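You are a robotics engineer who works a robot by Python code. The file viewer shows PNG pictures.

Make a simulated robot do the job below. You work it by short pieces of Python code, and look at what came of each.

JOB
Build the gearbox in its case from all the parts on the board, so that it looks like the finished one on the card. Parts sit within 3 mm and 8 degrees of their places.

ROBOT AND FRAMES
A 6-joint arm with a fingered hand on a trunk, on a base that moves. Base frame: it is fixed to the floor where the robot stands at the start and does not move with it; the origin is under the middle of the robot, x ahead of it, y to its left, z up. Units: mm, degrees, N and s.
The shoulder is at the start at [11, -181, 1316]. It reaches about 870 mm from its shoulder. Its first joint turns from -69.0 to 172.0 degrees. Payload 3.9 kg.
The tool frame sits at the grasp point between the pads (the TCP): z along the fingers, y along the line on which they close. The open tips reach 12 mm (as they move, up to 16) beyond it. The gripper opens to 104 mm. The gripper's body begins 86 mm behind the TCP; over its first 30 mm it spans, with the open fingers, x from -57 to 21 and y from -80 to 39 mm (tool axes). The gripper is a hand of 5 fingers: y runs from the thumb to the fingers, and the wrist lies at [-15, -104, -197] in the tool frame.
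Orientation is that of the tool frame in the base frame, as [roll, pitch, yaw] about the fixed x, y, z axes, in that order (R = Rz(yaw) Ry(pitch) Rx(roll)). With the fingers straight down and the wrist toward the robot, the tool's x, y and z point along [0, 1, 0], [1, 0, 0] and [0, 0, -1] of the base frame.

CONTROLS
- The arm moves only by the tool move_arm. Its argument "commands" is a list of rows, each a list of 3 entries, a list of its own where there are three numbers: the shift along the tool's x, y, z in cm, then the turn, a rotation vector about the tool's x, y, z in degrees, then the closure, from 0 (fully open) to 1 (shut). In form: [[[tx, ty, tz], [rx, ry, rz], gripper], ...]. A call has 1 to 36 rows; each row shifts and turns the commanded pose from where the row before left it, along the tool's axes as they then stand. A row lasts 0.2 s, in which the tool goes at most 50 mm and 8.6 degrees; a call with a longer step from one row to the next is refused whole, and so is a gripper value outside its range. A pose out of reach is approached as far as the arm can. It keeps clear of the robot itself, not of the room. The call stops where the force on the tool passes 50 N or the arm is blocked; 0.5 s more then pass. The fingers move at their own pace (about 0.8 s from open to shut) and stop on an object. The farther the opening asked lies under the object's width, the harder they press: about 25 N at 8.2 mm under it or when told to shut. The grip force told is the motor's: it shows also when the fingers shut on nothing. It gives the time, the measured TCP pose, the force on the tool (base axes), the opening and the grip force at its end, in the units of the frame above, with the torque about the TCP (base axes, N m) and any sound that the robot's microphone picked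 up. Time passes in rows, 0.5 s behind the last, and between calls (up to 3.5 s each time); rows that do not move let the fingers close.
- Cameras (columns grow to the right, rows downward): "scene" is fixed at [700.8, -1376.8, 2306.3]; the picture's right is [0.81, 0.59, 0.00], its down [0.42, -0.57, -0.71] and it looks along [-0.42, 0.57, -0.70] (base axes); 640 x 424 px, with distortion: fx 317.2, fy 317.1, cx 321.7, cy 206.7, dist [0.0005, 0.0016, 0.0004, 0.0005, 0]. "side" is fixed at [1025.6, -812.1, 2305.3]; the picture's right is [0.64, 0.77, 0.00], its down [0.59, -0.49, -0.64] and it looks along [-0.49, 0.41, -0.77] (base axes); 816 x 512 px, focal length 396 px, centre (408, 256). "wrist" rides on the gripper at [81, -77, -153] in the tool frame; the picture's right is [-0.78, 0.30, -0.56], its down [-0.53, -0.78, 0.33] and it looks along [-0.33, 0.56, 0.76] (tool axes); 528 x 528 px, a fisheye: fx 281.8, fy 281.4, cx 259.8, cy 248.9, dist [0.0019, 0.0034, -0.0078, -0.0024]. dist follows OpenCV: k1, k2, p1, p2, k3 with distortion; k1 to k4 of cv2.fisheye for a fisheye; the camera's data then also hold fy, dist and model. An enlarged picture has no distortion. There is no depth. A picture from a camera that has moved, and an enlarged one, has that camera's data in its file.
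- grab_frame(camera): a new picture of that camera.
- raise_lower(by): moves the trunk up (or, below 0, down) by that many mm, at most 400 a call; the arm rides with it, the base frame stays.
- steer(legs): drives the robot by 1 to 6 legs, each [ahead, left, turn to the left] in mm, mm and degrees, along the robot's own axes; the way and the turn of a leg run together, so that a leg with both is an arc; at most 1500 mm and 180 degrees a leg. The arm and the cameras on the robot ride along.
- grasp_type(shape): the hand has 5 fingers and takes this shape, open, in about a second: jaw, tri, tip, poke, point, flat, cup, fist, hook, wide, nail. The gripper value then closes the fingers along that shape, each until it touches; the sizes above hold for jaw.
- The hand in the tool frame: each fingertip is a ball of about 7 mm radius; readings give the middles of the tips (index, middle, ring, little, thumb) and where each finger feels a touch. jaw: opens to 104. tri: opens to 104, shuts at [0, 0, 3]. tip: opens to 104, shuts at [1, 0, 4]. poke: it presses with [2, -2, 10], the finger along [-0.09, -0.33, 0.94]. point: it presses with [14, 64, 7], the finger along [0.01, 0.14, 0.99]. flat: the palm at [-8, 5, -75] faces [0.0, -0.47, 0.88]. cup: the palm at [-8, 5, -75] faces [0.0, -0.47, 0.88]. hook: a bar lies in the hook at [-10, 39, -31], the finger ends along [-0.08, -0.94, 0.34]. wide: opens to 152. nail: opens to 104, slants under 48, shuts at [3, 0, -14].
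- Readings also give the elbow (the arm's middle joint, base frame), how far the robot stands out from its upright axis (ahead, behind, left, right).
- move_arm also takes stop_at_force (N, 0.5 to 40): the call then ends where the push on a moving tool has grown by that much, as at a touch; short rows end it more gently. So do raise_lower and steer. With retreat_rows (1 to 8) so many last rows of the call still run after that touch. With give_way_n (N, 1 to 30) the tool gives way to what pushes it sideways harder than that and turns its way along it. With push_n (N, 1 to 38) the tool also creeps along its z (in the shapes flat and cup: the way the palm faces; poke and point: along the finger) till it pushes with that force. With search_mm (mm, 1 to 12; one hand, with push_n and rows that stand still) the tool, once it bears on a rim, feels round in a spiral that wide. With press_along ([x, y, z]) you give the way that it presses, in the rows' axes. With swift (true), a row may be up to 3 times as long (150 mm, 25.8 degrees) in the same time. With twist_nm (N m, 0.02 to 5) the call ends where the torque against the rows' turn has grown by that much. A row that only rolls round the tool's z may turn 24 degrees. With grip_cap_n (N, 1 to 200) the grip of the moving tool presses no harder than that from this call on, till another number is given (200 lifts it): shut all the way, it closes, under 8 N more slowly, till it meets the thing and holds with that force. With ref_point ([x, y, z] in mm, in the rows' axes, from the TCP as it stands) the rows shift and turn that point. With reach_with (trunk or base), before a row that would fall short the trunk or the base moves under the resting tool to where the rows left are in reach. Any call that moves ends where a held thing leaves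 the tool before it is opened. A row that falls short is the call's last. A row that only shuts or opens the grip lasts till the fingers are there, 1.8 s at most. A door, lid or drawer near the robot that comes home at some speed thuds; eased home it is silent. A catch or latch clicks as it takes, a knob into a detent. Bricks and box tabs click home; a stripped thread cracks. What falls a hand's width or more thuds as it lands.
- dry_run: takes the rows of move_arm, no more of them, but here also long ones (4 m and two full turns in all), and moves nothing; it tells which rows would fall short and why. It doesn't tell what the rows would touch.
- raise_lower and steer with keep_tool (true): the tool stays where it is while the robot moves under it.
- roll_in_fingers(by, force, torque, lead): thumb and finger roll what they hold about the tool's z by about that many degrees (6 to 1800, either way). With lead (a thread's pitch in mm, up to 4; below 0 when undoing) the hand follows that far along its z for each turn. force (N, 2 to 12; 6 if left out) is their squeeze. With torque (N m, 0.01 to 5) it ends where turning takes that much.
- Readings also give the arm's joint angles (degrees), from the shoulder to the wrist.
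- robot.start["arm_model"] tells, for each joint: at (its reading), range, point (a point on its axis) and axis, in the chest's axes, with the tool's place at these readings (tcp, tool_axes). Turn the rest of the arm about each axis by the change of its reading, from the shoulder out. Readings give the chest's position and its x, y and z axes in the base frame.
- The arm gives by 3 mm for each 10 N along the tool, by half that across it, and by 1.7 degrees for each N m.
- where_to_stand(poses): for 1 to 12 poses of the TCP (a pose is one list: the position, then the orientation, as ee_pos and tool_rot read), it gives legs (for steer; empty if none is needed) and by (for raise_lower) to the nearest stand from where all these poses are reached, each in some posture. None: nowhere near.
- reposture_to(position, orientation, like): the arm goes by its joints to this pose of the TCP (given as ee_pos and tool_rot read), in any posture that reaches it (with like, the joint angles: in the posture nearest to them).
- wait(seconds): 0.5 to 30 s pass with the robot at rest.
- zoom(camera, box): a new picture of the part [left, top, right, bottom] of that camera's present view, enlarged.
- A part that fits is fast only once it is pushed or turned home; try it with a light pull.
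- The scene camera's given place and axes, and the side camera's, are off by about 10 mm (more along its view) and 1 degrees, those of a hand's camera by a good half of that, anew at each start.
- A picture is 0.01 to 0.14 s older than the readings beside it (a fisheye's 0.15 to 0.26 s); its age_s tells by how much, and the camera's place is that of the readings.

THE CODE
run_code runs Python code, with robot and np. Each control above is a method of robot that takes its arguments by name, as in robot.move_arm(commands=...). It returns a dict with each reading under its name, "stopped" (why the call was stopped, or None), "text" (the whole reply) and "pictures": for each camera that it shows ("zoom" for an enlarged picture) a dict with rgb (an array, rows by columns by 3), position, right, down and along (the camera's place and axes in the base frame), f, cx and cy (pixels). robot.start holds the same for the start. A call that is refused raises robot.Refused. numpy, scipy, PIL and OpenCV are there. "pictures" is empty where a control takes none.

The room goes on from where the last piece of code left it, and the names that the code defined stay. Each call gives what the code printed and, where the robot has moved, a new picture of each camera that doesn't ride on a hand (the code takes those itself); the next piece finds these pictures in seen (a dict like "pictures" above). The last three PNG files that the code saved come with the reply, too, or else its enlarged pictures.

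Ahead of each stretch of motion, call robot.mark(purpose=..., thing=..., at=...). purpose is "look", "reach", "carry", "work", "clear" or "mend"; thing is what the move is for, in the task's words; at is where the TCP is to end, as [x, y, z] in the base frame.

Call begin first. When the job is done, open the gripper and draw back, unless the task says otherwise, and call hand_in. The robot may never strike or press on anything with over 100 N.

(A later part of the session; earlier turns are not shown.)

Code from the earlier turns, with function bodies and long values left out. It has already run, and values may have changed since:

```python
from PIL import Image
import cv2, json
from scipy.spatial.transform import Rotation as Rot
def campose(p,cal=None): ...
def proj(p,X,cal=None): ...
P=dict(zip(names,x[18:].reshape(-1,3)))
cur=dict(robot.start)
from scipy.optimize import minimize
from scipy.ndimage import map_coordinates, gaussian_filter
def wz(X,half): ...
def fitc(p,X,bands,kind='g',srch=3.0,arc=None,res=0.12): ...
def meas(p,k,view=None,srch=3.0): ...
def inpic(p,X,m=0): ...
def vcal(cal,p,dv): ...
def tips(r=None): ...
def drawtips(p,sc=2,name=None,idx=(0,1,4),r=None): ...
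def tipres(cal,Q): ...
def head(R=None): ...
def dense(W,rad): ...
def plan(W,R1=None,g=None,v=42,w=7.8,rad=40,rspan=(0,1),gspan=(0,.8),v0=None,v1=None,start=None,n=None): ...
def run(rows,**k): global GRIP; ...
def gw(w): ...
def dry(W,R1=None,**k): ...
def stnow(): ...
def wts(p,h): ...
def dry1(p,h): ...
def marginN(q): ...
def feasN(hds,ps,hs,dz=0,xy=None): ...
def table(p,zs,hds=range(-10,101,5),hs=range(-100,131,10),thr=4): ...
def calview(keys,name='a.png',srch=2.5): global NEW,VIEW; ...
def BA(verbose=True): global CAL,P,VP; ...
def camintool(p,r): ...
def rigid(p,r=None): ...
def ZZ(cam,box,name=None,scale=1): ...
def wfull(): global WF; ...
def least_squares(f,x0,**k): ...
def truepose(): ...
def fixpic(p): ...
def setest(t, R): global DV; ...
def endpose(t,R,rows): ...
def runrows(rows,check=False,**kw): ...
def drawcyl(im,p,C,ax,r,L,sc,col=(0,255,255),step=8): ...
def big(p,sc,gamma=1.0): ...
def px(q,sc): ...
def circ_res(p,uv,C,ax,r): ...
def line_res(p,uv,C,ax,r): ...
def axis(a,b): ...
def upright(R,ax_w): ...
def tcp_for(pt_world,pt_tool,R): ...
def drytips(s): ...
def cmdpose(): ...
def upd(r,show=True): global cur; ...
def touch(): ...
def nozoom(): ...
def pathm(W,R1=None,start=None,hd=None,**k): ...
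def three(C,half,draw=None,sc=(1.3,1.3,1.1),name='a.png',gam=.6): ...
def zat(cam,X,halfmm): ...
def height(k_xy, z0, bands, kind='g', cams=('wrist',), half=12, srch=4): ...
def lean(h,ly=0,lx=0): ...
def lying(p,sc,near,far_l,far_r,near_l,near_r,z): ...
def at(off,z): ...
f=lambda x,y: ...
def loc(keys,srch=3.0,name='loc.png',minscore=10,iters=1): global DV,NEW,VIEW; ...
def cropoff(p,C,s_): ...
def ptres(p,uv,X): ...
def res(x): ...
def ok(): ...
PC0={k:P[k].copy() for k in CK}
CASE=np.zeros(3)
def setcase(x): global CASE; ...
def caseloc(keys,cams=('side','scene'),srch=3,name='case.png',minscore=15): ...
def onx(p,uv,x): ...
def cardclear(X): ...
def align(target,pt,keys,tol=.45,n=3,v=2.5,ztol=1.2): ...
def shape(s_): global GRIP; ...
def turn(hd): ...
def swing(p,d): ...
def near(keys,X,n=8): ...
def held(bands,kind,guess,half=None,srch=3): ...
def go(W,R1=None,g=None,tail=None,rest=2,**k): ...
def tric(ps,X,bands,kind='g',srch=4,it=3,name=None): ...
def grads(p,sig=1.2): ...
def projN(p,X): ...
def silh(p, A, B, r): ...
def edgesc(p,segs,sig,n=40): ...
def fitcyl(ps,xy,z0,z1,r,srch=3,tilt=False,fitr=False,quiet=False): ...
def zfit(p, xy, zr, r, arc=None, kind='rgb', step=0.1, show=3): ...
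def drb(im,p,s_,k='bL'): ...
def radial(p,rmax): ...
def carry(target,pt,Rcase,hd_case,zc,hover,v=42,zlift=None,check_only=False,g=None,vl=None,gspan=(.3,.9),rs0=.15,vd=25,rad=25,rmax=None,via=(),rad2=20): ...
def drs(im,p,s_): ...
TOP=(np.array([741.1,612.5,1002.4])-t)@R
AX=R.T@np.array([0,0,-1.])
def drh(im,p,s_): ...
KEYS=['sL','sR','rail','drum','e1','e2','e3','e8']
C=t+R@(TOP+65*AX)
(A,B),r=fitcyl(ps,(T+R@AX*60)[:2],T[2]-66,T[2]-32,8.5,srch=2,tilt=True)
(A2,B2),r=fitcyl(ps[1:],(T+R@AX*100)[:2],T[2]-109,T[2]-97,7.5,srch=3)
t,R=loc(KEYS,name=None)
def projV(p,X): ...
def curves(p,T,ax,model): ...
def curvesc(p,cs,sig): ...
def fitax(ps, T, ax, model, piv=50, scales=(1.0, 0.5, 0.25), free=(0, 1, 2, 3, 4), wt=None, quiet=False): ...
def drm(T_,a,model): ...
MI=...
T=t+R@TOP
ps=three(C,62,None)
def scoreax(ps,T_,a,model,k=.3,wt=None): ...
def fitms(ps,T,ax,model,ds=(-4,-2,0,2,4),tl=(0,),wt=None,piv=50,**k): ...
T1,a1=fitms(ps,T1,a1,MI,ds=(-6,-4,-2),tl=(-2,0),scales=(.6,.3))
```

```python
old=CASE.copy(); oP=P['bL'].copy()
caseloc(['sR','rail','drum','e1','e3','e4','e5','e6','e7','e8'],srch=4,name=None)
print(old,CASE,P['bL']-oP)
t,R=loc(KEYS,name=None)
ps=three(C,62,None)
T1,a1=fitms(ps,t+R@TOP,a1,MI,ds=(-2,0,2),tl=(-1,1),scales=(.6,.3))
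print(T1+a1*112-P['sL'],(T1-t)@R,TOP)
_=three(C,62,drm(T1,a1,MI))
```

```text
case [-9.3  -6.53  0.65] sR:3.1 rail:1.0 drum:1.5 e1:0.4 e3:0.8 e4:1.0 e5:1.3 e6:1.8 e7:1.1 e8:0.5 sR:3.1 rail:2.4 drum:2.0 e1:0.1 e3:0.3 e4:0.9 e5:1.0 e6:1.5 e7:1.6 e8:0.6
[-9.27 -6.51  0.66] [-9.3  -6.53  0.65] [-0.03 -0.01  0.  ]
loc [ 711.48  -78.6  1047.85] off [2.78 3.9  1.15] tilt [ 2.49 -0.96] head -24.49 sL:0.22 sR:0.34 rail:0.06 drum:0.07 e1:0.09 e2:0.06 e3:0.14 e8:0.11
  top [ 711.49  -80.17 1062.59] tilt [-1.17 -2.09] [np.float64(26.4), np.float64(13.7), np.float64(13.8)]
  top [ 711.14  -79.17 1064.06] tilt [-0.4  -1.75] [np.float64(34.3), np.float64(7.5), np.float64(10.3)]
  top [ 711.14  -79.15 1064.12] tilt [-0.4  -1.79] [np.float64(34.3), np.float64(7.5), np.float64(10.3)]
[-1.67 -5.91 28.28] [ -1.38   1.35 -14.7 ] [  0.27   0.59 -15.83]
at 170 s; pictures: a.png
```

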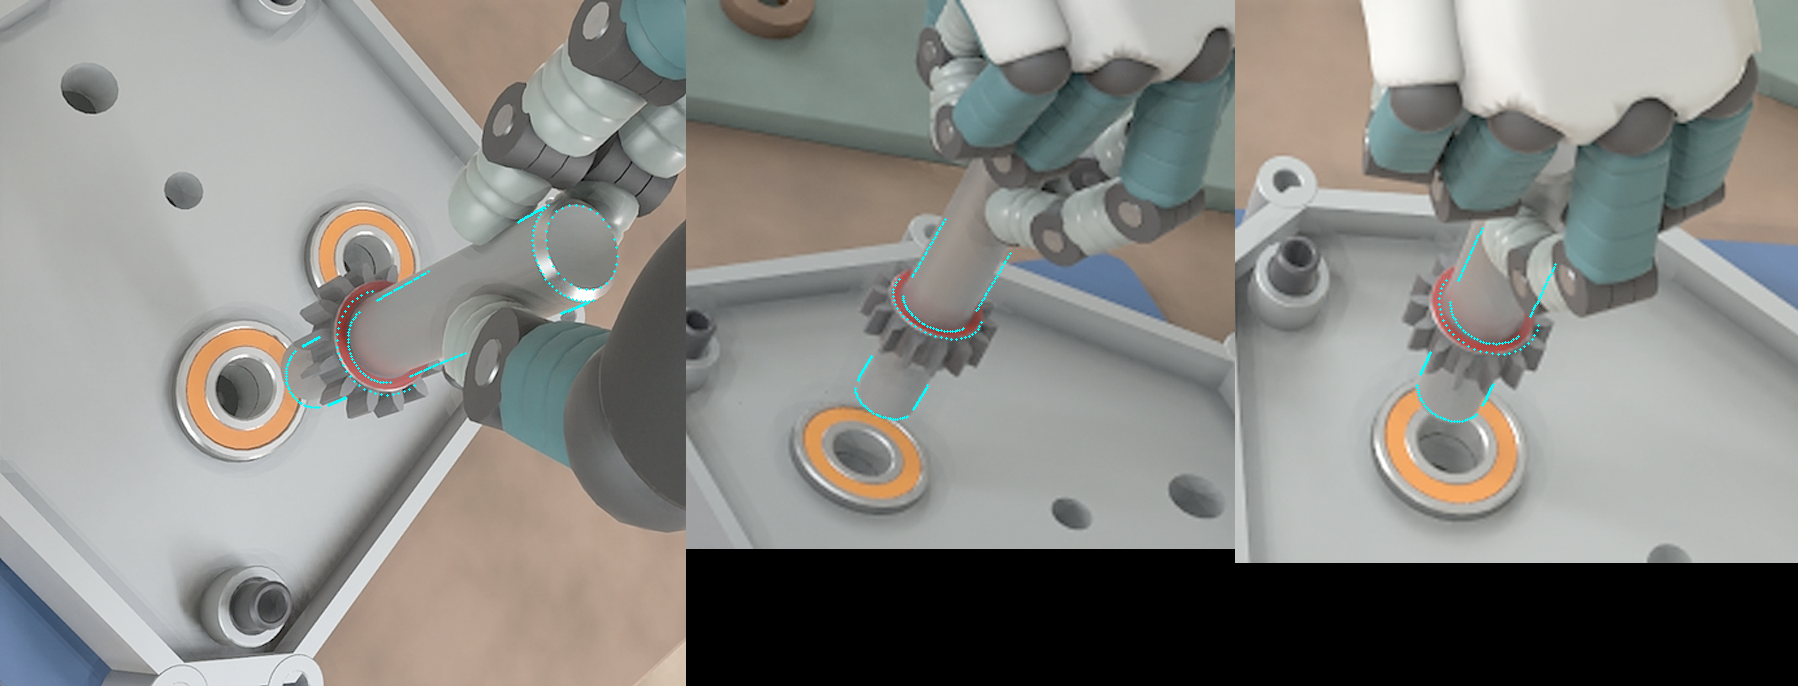

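```python
T1,a1=fitms(ps[:1],np.array([711.14,-79.17,1064.06]),np.array([-.007,-.0305,-1])/1.0005,MI,ds=(0,),scales=(.3,),free=(0,1,3,4))
TOP=(T1-t)@R; AX=R.T@a1; TIP=TOP+112*AX; print(TOP,AX,TIP)
t0,R0=cmdpose(); RC=upright(R0,R0@AX)
tg=tcp_for(P['sL']+[0,0,4],TIP,RC)
go([tg],RC,v=12,v1=4,far=True,rest=3); ok()
def fitheld(model,L,keys,half=60,lc=65,cams=3,ds=(0,),tl=(0,),wt=None,free=(0,1,2,3,4)):
    global TOP,AX,TIP,t,R
    t,R=loc(keys,name=None); C=t+R@(TOP+lc*AX); ps=three(C,half,None)[:cams]
    T1,a1=fitms(ps,t+R@TOP,R@AX,model,ds=ds,tl=tl,scales=(.6,.3),wt=wt,free=free)
    TOP=(T1-t)@R; AX=R.T@a1; TIP=TOP+L*AX; three(C,half,drm(T1,a1,model)); print('TOP',TOP,'tip',t+R@TIP); return t+R@TIP
X=fitheld(MI,112,['sR','rail','drum','e1','e2','e3','e8'],tl=(-1,0,1)); print(X-P['sL'])
```

```text
top [ 711.16  -79.19 1064.06] tilt [-0.31 -1.74] [np.float64(34.4)]
[ -0.63   0.71 -16.2 ] [-0.03 -0.04  1.  ] [-4.28 -3.63 95.66]
t 171.0 pos [711.8, -76.8, 1021.8] F [-0.3, -0.1, -3.1] T [-0.02, -0.01, 0.01] w 9.4 gf 8.9 stop  ['mean force: [0.3, -0.06, -2.64]', 'touch: [[4.6, 5.8, 3.8], [-6.8, 6.9, 3.1], -, -, [-0.7, -7.8, 3.0]]']
  rows 6 free est [ 711.29  -77.26 1022.22] q [12, 28, 0, 117, -2, -102, 51]
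loc [ 711.78  -78.24 1022.51] off [-0.02 -1.44  0.71] tilt [2.6  0.76] head -25.14 sR:0.25 rail:0.08 drum:0.04 e1:0.08 e2:0.07 e3:0.19 e8:0.09
  top [ 711.25  -79.1  1039.09] tilt [0.02 0.41] [np.float64(34.8), np.float64(18.7), np.float64(17.8)]
  top [ 711.25  -79.1  1039.09] tilt [0.02 0.41] [np.float64(34.8), np.float64(18.7), np.float64(17.8)]
  top [ 711.25  -79.1  1039.09] tilt [0.02 0.41] [np.float64(34.8), np.float64(18.7), np.float64(17.8)]
TOP [ -0.48   0.47 -16.6 ] tip [711.28 -78.3  927.09]
[0.41 0.04 4.68]
at 171 s; pictures: scene, side, a.png
```

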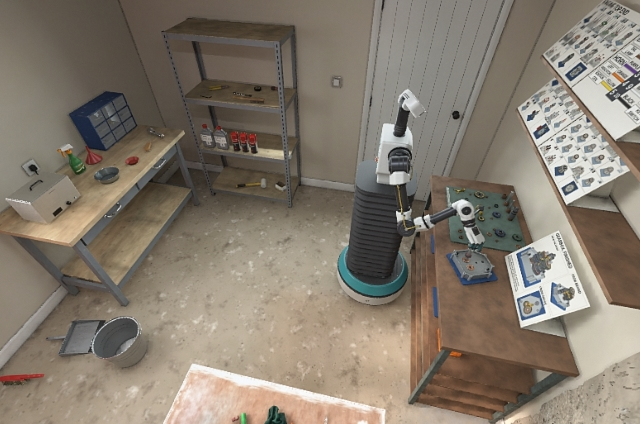

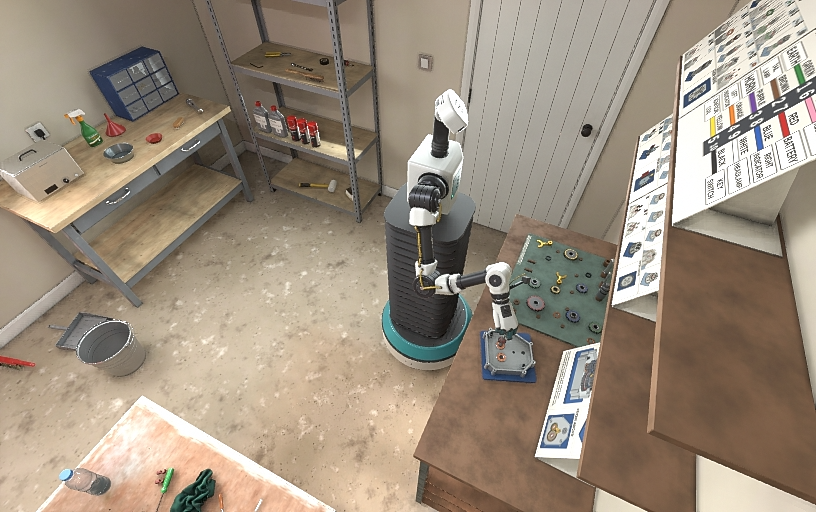

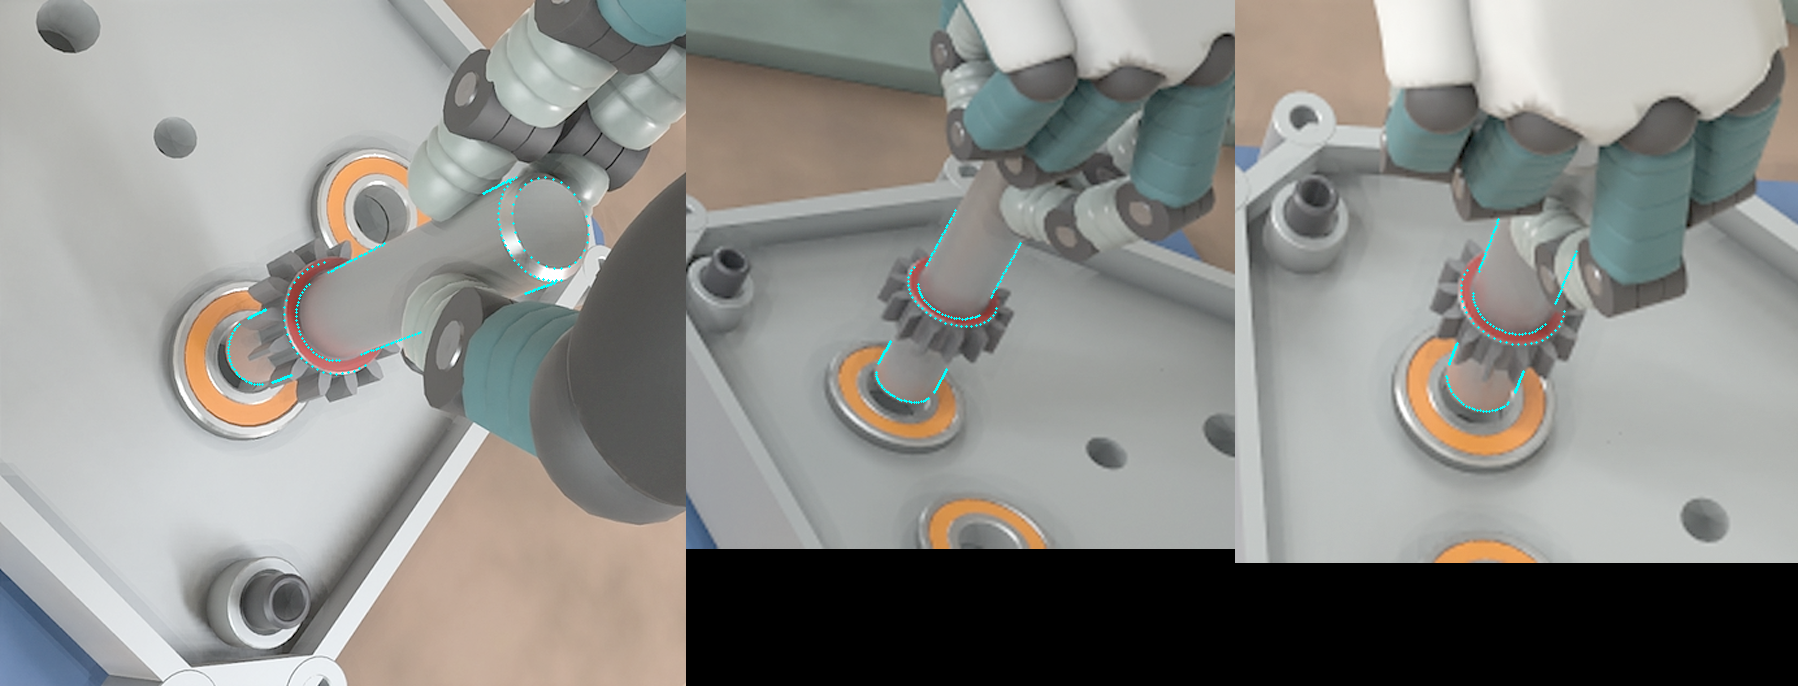

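```python
d=P['sL']-X
go([t+[d[0],d[1]+.1,-2.5],t+[d[0],d[1]+.3,-33]],v=4,v0=1.5,v1=3,rad=1,kw=dict(stop_at_force=5),rest=2)
print(cur['text'])
t,R=loc(['sR','rail','drum','e1','e2','e3','e8'],name=None)
MI2=MI[:6]
X=fitheld(MI2,112,['sR','rail','drum','e1','e2','e3','e8'],lc=50); print(X-P['sL'])
```

```text
t 173.7 pos [710.6, -77.0, 993.8] F [0.5, 0.3, 0.3] T [-0.02, -0.01, -0.02] w 9.5 gf 9.2 stop stopped in row 11: the force on the tool changed by as much as was ask ['mean force: [-0.56, 0.08, 2.91]', 'touch: [[5.9, 6.0, 4.3], [-7.4, 7.3, 3.4], -, -, [-0.9, -7.4, 3.5]]']
  rows 11 NOT free est [710.6 -77.  993.8] q [9, 26, 0, 114, -4, -98, 52]
time_s: 173.7
ee_pos: [710.6, -77.0, 993.8]
tool_rot: [178.0, -1.8, 64.9]
wrist_force: [0.5, 0.3, 0.3]
mean force: [-0.56, 0.08, 2.91]
torque: [-0.02, -0.01, -0.02]
gripper_width: 9.5
grasp_force: 9.2
shape: tri
fingertips: [[9.5, 8.2, 4.0], [-9.0, 11.2, 2.8], [-25.3, -4.3, -64.5], [-37.1, -5.8, -69.4], [0.2, -14.1, 3.1]]
touch: [[5.9, 6.0, 4.3], [-7.4, 7.3, 3.4], -, -, [-0.9, -7.4, 3.5]]
joint angles: [9.3, 26.1, 0.0, 114.3, -3.6, -97.5, 52.1]
elbow: [357.3, -154.1, 1026.0]
joints allow a turn about the tool's z of: [40.0, -140.0]
trunk travel left (down, up): [-418.0, 40.0]
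robot x, y, heading: [136.9, 103.7, 25.8]
stands out: [477.0, 316.0, 284.0, 471.0]
chest position: [112.2, 89.3, 1314.9]
chest axes: [[0.8995, 0.4369, -0.0055], [-0.4369, 0.8995, 0.003], [0.0063, -0.0003, 1.0]]
stopped in row 11: the force on the tool changed by as much as was asked; the commanded pose now lies on the row's line, as far along as the tool got
loc [711.53 -78.   993.08] off [ 0.93 -1.   -0.72] tilt [2.64 0.67] head -25.18 sR:0.20 rail:0.09 drum:0.06 e1:0.07 e2:0.06 e3:0.14 e8:0.08
loc [711.26 -77.84 993.07] off [ 0.66 -0.84 -0.73] tilt [2.62 0.72] head -25.17 sR:0.21 rail:0.10 drum:0.07 e1:0.07 e2:0.05 e3:0.17 e8:0.04
  top [ 710.31  -78.07 1010.75] tilt [ 0.42 -0.47] [np.float64(25.6), np.float64(10.1), np.float64(10.3)]
TOP [ -0.07  -0.13 -17.71] tip [711.13 -78.98 898.76]
[  0.25  -0.64 -23.65]
at 177 s; pictures: scene, side, a.png
```

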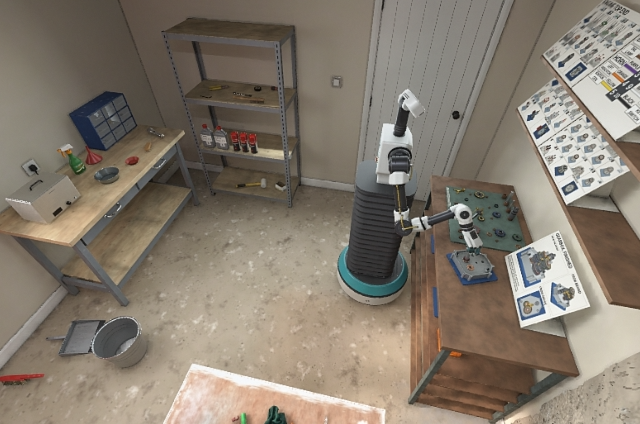

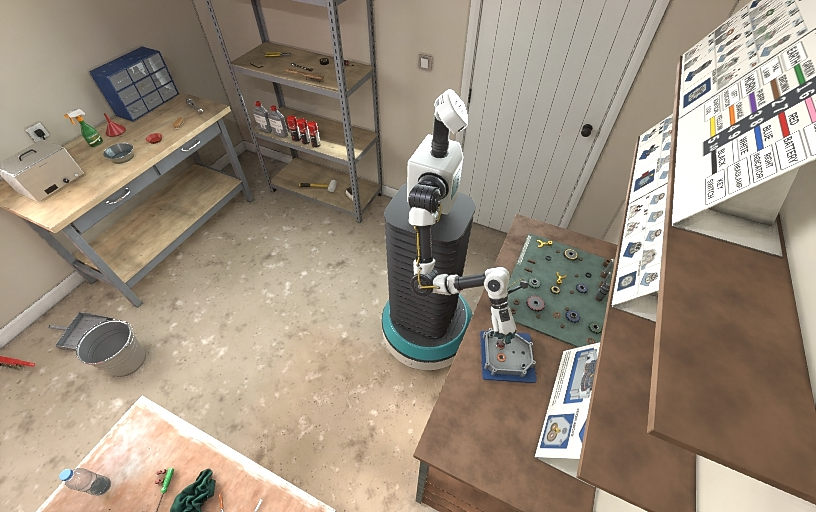

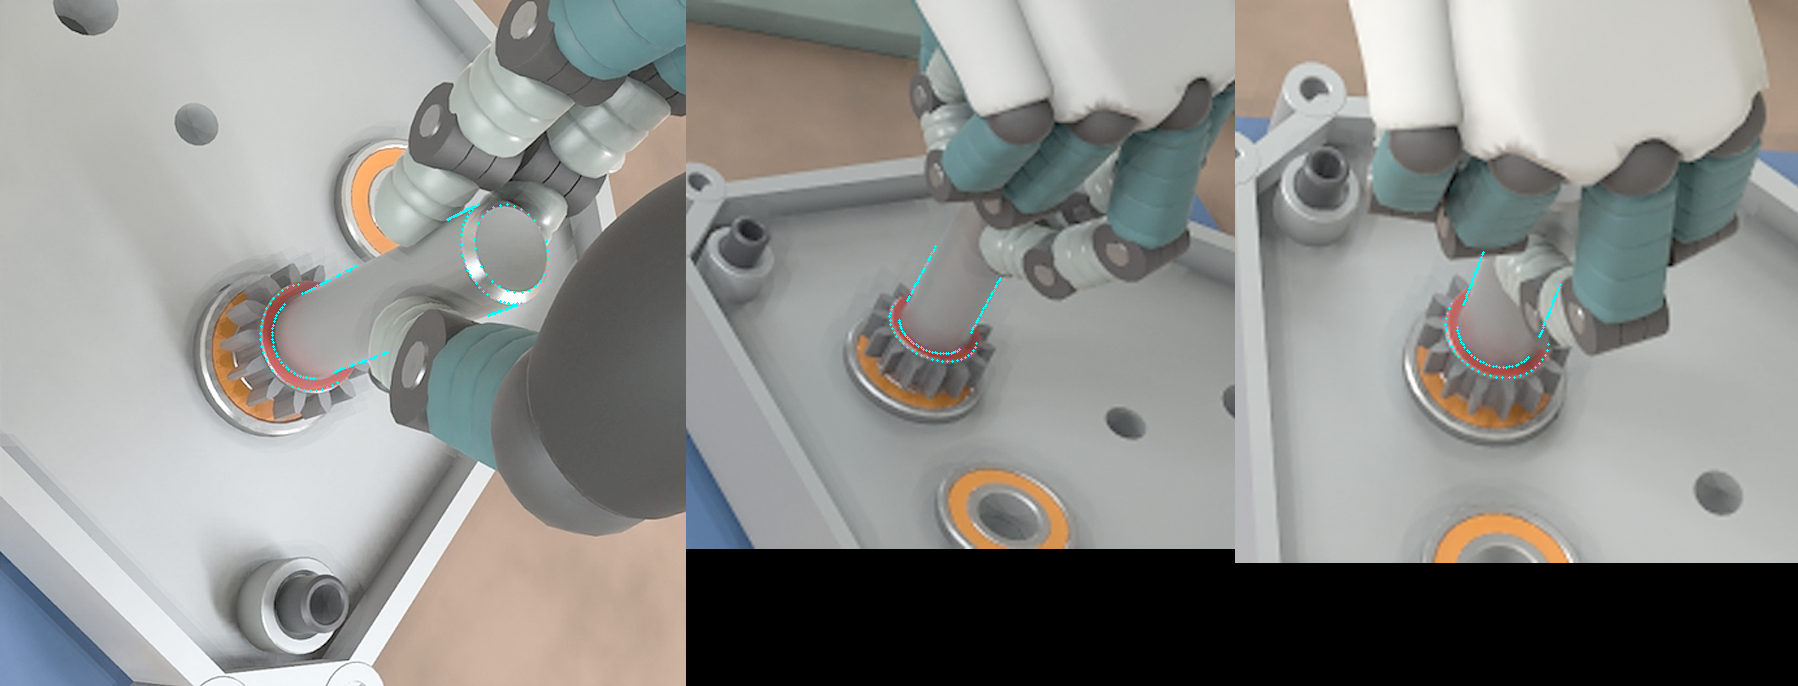

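```python
robot.mark(purpose='clear',thing='input shaft',at=[711,-78,1032])
runrows([[[0,0,0],[0,0,0],gw(33)]]); ok()
RG=lean(22,0,-2.5)
robot.mark(purpose='reach',thing='output shaft',at=[770.3,548.1,986])
carry(P['shO'],[.3,0,0],RG,70,1036,18,rmax=650,zlift=1036,rad=8,vd=40,rs0=.3)
ks=['yelL','bluS','yelS','fork2','bluH','grnS']
t,R=loc(ks,srch=4,iters=2)
def drs(im,p,s_): drawcyl(im,p,P['shO'],[0,0,-1],8.5,70,s_)
_=three(P['shO']-[0,0,10],55,drs)
```

```text
t 178.2 pos [712.2, -76.4, 992.9] F [0.0, 0.2, -0.4] T [-0.02, -0.01, -0.02] w 33.5 gf 0.0 stop  ['mean force: [0.04, 0.21, 0.07]']
  rows 1 free est [711.26 -77.84 993.07] head -25.2 q [9, 26, 0, 114, -4, -97, 52]
  up [ 778.68    0.63 1036.  ] head -22 margins [15, 12, 13, 15, 14, 14] [18, 23, 28, 32, 36, 38]
t 180.5 pos [777.8, 1.2, 1035.1] F [-0.2, -0.7, -0.5] T [-0.01, 0.0, -0.02] w 33.5 gf 0.1 stop  []
  rows 6 free est [ 778.68    0.63 1036.  ] q [31, 11, 0, 96, -17, -97, 38]
t 182.9 pos [664.7, 484.2, 1036.1] F [-0.4, 0.3, 0.3] T [0.0, -0.01, 0.0] w 33.5 gf 0.0 stop  []
  base [132.7, 104.6, 70.8]
t 184.5 pos [770.5, 548.6, 1020.5] F [-0.7, -0.1, -0.4] T [-0.03, 0.02, 0.0] w 33.5 gf 0.0 stop  ['mean force: [0.18, -0.05, -0.43]']
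  rows 8 free est [ 770.31  548.47 1020.4 ] q [47, 16, 0, 61, -14, -78, 39]
loc [ 771.16  547.54 1020.23] off [ 0.66 -1.06 -0.27] tilt [2.3  0.99] head 22.20 yelL:0.07 bluS:0.07 yelS:0.14 fork2:0.41 bluH:0.04 grnS:0.04
at 185 s; pictures: scene, side, loc.png, a.png
```

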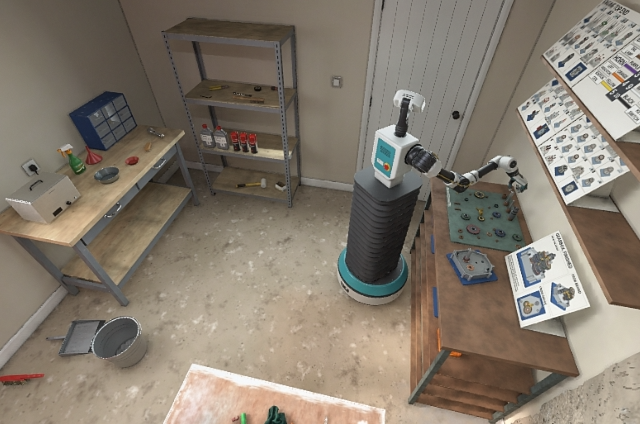

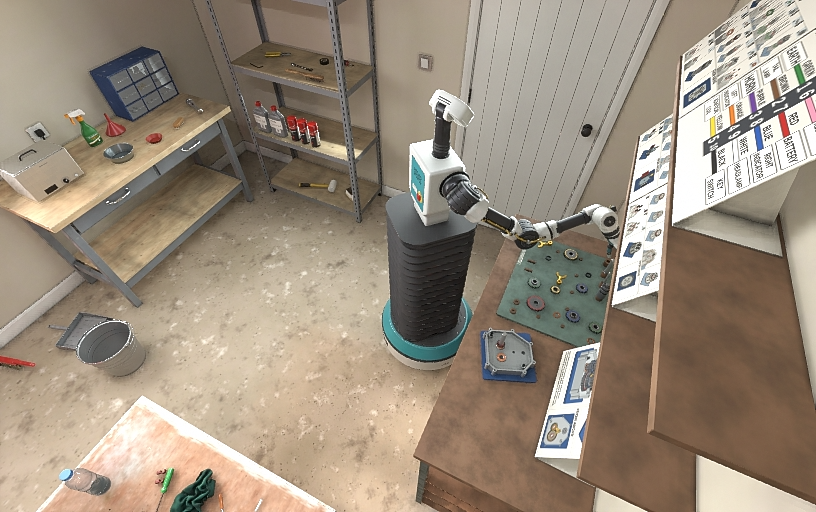

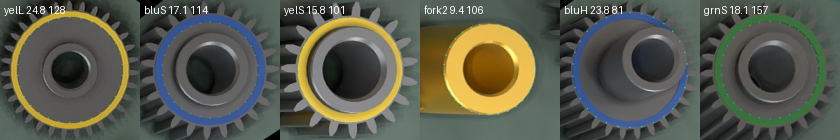

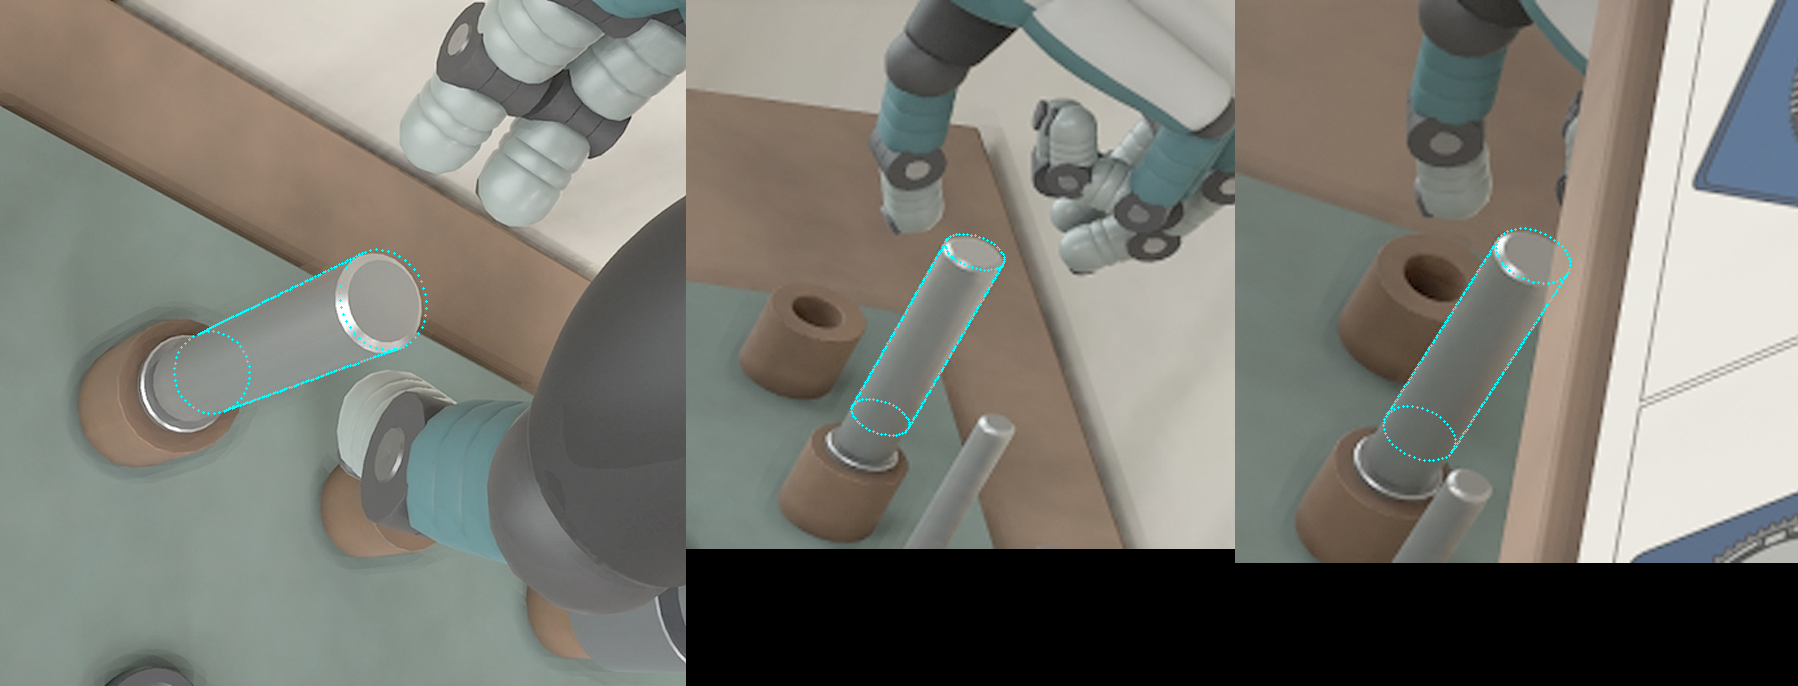

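```python
tg=tcp_for([*P['shO'][:2],982.5],[.2,0,3.5],RG)
t,R=truepose()
go([[tg[0],tg[1],t[2]-8],tg],RG,v=14,v1=5,rad=4); ok()
t,R=loc(ks,name=None); e=(np.array([*P['shO'][:2],t[2]-3.5])-t)@R; print(e)
assert np.linalg.norm(e[:2]-[.2,0])<1.5
runrows([[[0,0,0],[0,0,0],1.0]],grip_cap_n=9); ok(); print(cur['fingertips'])
assert 8<cur['gripper_width']<13
TOP=(P['shO']-t)@R; AX=R.T@np.array([0,0,-1.])
RC=lean(35,0,-2.5)
robot.mark(purpose='carry',thing='output shaft',at=[747,-113,994])
d=cur['robot x, y, heading'][2]-21; Rz=Rot.from_euler('z',d,degrees=True).as_matrix()
th=tcp_for(P['bR']+[0,0,150],TOP,RC); up=swing([th[0],th[1],1050],d); tc=cmdpose()[0]
W=[[tc[0],tc[1],1045],up]
print(up,pathm(W,Rz@RC,rspan=(.3,1)))
go(W,Rz@RC,rspan=(.3,1),v=35,v0=3,rad=15,far=True,rest=3); ok()
MO=[('c',7,0,(-170,170),('wrist',)),('c',8.5,1.5,(-80,80),('wrist',)),('s',8.5,4,12,('wrist',)),('s',8.5,45,80),('c',10.5,85.5,(-70,70)),('s',7.5,98,110),('c',7.5,110.7,(-70,70))]
X=fitheld(MO,112,['yelL','bluS','yelS','fork2','bluH','grnH','red'],tl=(-2,0,2))
```

```text
t 185.6 pos [769.6, 550.0, 986.3] F [-0.2, 0.3, -0.2] T [0.0, 0.04, 0.02] w 33.5 gf 0.0 stop  ['mean force: [0.07, 0.08, -0.11]']
  rows 5 free est [770.13 548.51 986.  ] q [46, 15, 0, 58, -15, -73, 41]
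loc [770.28 548.9  985.97] off [ 0.68 -1.1  -0.33] tilt [2.35 1.03] head 21.69 yelL:0.05 bluS:0.04 yelS:0.23 fork2:0.59 bluH:0.11 grnS:0.30
[-0.11 -0.28  3.49]
t 187.3 pos [769.8, 549.8, 986.6] F [0.1, -0.2, 0.4] T [0.0, 0.0, 0.04] w 9.4 gf 5.9 stop  ['mean force: [-0.05, 0.02, 0.06]', 'touch: [[5.0, 5.5, 4.2], [-5.6, 6.9, 3.7], -, -, [0.0, -7.5, 3.1]]']
  rows 1 free est [770.28 548.9  985.97] head 21.7 q [46, 15, 0, 58, -14, -73, 41]
[[9.8, 9.6, 3.9], [-9.3, 11.5, 3.2], [-25.0, -7.7, -59.4], [-36.0, -7.4, -65.1], [0.3, -13.7, 3.4]]
[ 695.26  433.5  1050.  ] [39, 35, 32, 30, 30, 30, 30, 32, 28, 22, 18]
t 190.2 pos [695.5, 431.8, 1048.3] F [-0.5, 0.5, -2.6] T [-0.03, -0.03, -0.01] w 8.2 gf 9.0 stop  ['mean force: [-0.6, -0.34, -1.78]', 'touch: [[4.6, 6.9, 3.6], [-5.6, 6.3, 3.9], -, -, [-1.1, -8.0, 3.0]]']
  rows 14 free est [ 695.26  433.5  1050.  ] q [16, 53, 0, 106, 57, -76, 0]
loc [ 695.63  432.33 1049.16] off [0.13 0.53 0.86] tilt [-0.    2.48] head 84.66 yelL:0.06 bluS:0.09 yelS:0.45 fork2:0.11 bluH:0.03 grnH:0.02
  top [ 696.41  432.   1066.43] tilt [-1.06  0.05] [np.float64(27.1), np.float64(13.5), np.float64(12.9)]
  top [ 697.67  433.12 1066.85] tilt [-1.85 -0.87] [np.float64(25.0), np.float64(14.0), np.float64(14.3)]
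  top [ 695.3   431.09 1068.2 ] tilt [-0.43  0.42] [np.float64(27.4), np.float64(11.0), np.float64(9.6)]
TOP [ -0.74   0.49 -17.27] tip [694.34 432.1  954.45]
at 190 s; pictures: scene, side, a.png
```

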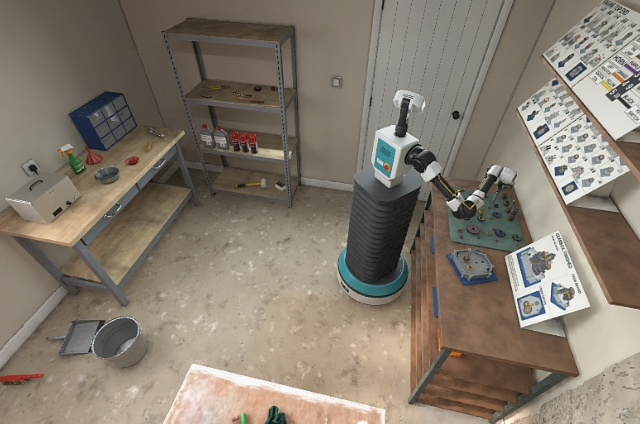

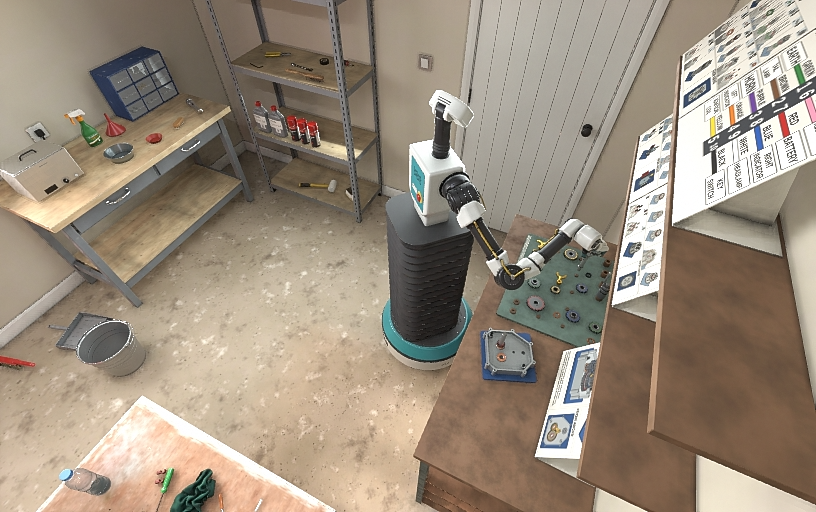

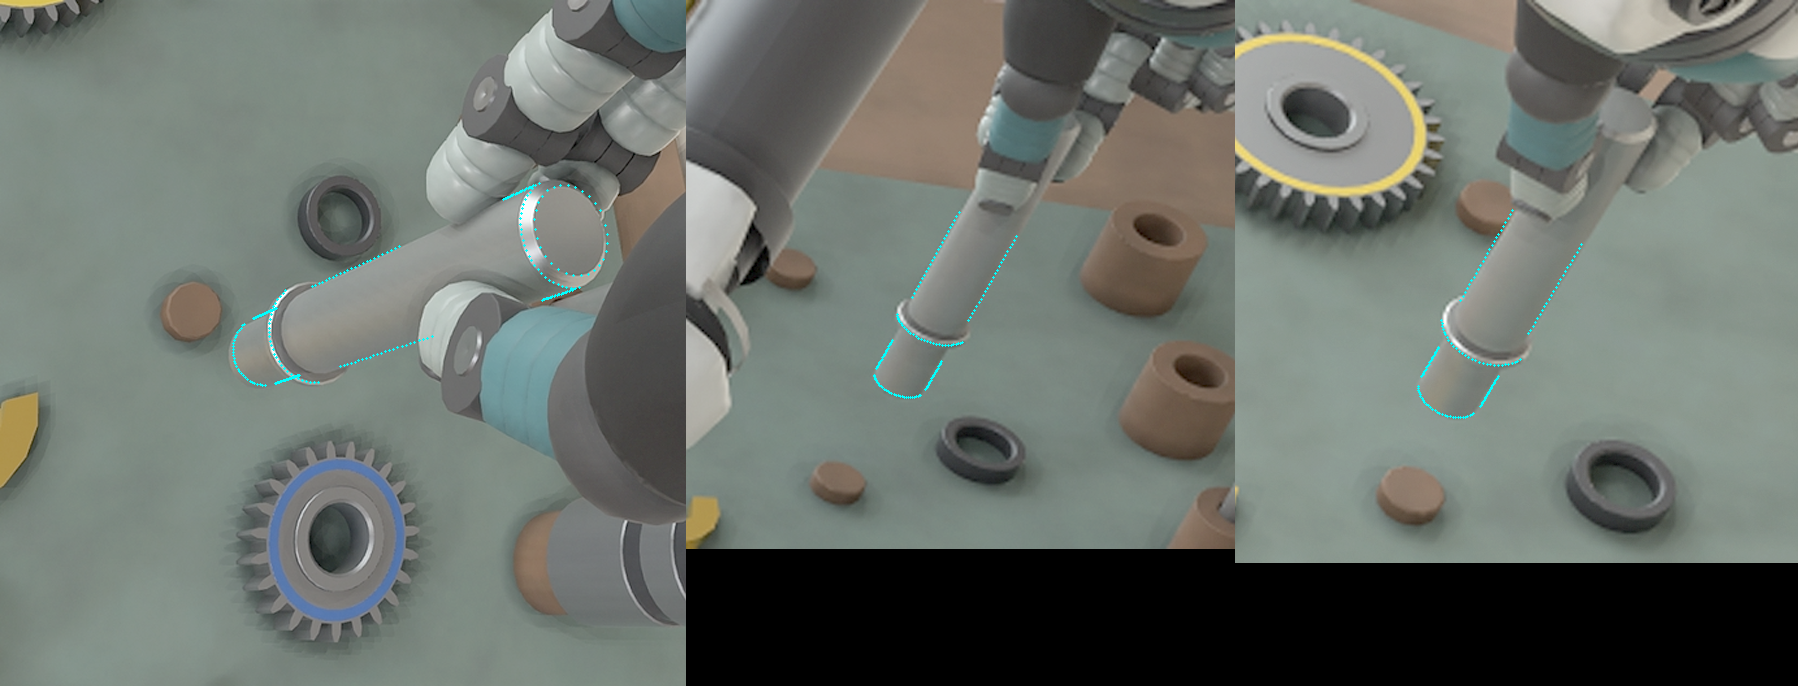

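```python
MO=[('c',7,0,(-170,170),('wrist',)),('c',8.5,1.5,(-80,80),('wrist',)),('s',8.5,4,12,('wrist',)),('s',8.5,45,80),('c',8.5,85,(-70,70),('wrist',)),('c',10.5,87.7,(-70,70)),('s',7.5,98,110),('c',7.5,110.7,(-70,70))]
TOP=np.array([-.5,.5,-16.6])
X=fitheld(MO,112,['yelL','bluS','yelS','fork2','bluH','grnH','red'],tl=(-2,-1,0,1,2),ds=(-1,1),half=55)
```

```text
loc [ 695.64  432.32 1049.16] off [0.14 0.52 0.86] tilt [-0.    2.49] head 84.66 yelL:0.07 bluS:0.09 yelS:0.44 fork2:0.11 bluH:0.04 grnH:0.03
  top [ 696.98  432.59 1068.61] tilt [-1.42 -0.26] [np.float64(27.3), np.float64(13.2), np.float64(13.0)]
  top [ 696.98  432.59 1068.61] tilt [-1.42 -0.26] [np.float64(27.3), np.float64(13.2), np.float64(13.0)]
  top [ 696.94  432.54 1068.71] tilt [-1.36 -0.25] [np.float64(27.3), np.float64(13.2), np.float64(13.0)]
TOP [ -1.23   1.23 -19.42] tip [694.21 432.08 956.64]
at 190 s; pictures: a.png
```

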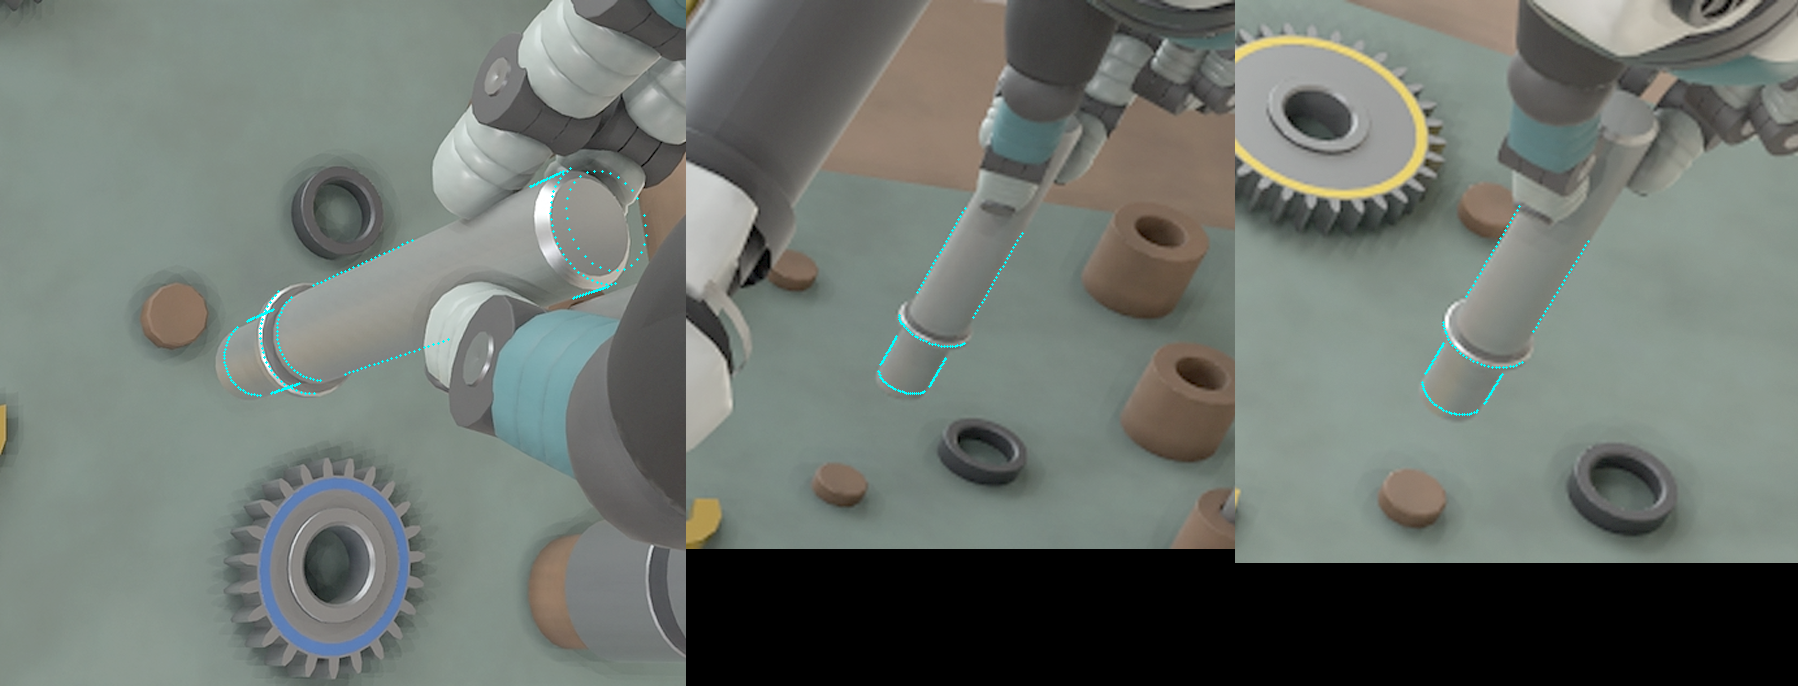

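```python
MO=[('c',7,0,(-170,170),('wrist',)),('c',8.5,1.5,(-80,80),('wrist',)),('s',8.5,4,12,('wrist',)),('s',8.5,45,78),('s',7.5,98,110),('c',7.5,110.7,(-70,70))]
TOP=np.array([-.5,.5,-16.6])
X=fitheld(MO,112,['yelL','bluS','yelS','fork2','bluH','grnH','red'],tl=(-2,-1,0,1,2),ds=(-1,1),half=55)
def lscan(p,T_,a,r,lr,arc=(-60,60),show=4):
    ls=np.arange(*lr,.1); S=np.array([curvesc(p,curves(p,T_,a,[('c',r,l,arc)]),1.) for l in ls]); pk=[i for i in range(1,len(S)-1) if S[i]>=S[i-1] and S[i]>S[i+1]]
    return [(round(float(ls[i]),1),round(float(S[i]),1)) for i in sorted(pk,key=lambda i:-S[i])[:show]]
T_=t+R@TOP; a=R@AX
pc=fixpic(wz(T_+a*95,24))
print('r8.5',lscan(pc,T_,a,8.5,(78,90))); print('r10.5',lscan(pc,T_,a,10.5,(78,92))); print('r7.5',lscan(pc,T_,a,7.5,(105,116)))
pf=[zat(c,P['bL']+[0,0,50],60) for c in('scene','side')]
MIf=[('c',7,0,(-170,170)),('c',8.5,1.5,(-80,80)),('s',8.5,4,68),('c',8.5,73,(-70,70)),('c',11,73,(-100,100))]
T1,a1=fitax(pf,np.array([*P['bL'][:2],1009.7]),np.array([0,0,-1.]),MIf,scales=(.6,.3),free=(2,3,4),piv=88)
ims=[big(pc,1.2,.7)]
for p in pf:
    im=big(p,1.2,.7); drm(T1,a1,MIf)(im,p,1.2); u=int(proj(p,P['bL']+[0,0,50])[0]*1.2); ims.append(im[:,max(0,u-250):u+250])
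Image.fromarray(np.concatenate([np.pad(i,((0,640-i.shape[0]),(0,0),(0,0))) for i in ims],1)).save('b.png')
```

```text
loc [ 695.64  432.32 1049.16] off [0.14 0.52 0.86] tilt [-0.    2.49] head 84.66 yelL:0.07 bluS:0.09 yelS:0.44 fork2:0.11 bluH:0.04 grnH:0.03
  top [ 696.82  432.37 1065.5 ] tilt [-1.35 -0.39] [np.float64(24.9), np.float64(10.5), np.float64(9.6)]
  top [ 696.78  432.36 1065.61] tilt [-1.32 -0.33] [np.float64(24.5), np.float64(10.6), np.float64(9.8)]
  top [ 696.76  432.35 1065.58] tilt [-1.29 -0.32] [np.float64(24.6), np.float64(10.6), np.float64(9.7)]
TOP [ -1.11   0.87 -16.32] tip [694.19 431.62 953.53]
r8.5 [(83.2, 4.3), (89.5, 3.5), (88.0, 3.5), (85.6, 2.0)]
r10.5 [(85.3, 4.3), (83.4, 3.9), (79.0, 3.0), (82.3, 2.4)]
r7.5 [(111.6, 2.3), (114.9, 0.4), (106.0, 0.3), (113.9, 0.3)]
fit top [ 711.54  -79.6  1010.99] tilt [-0.43  0.82] score 32.4
at 190 s; pictures: a.png, b.png
```

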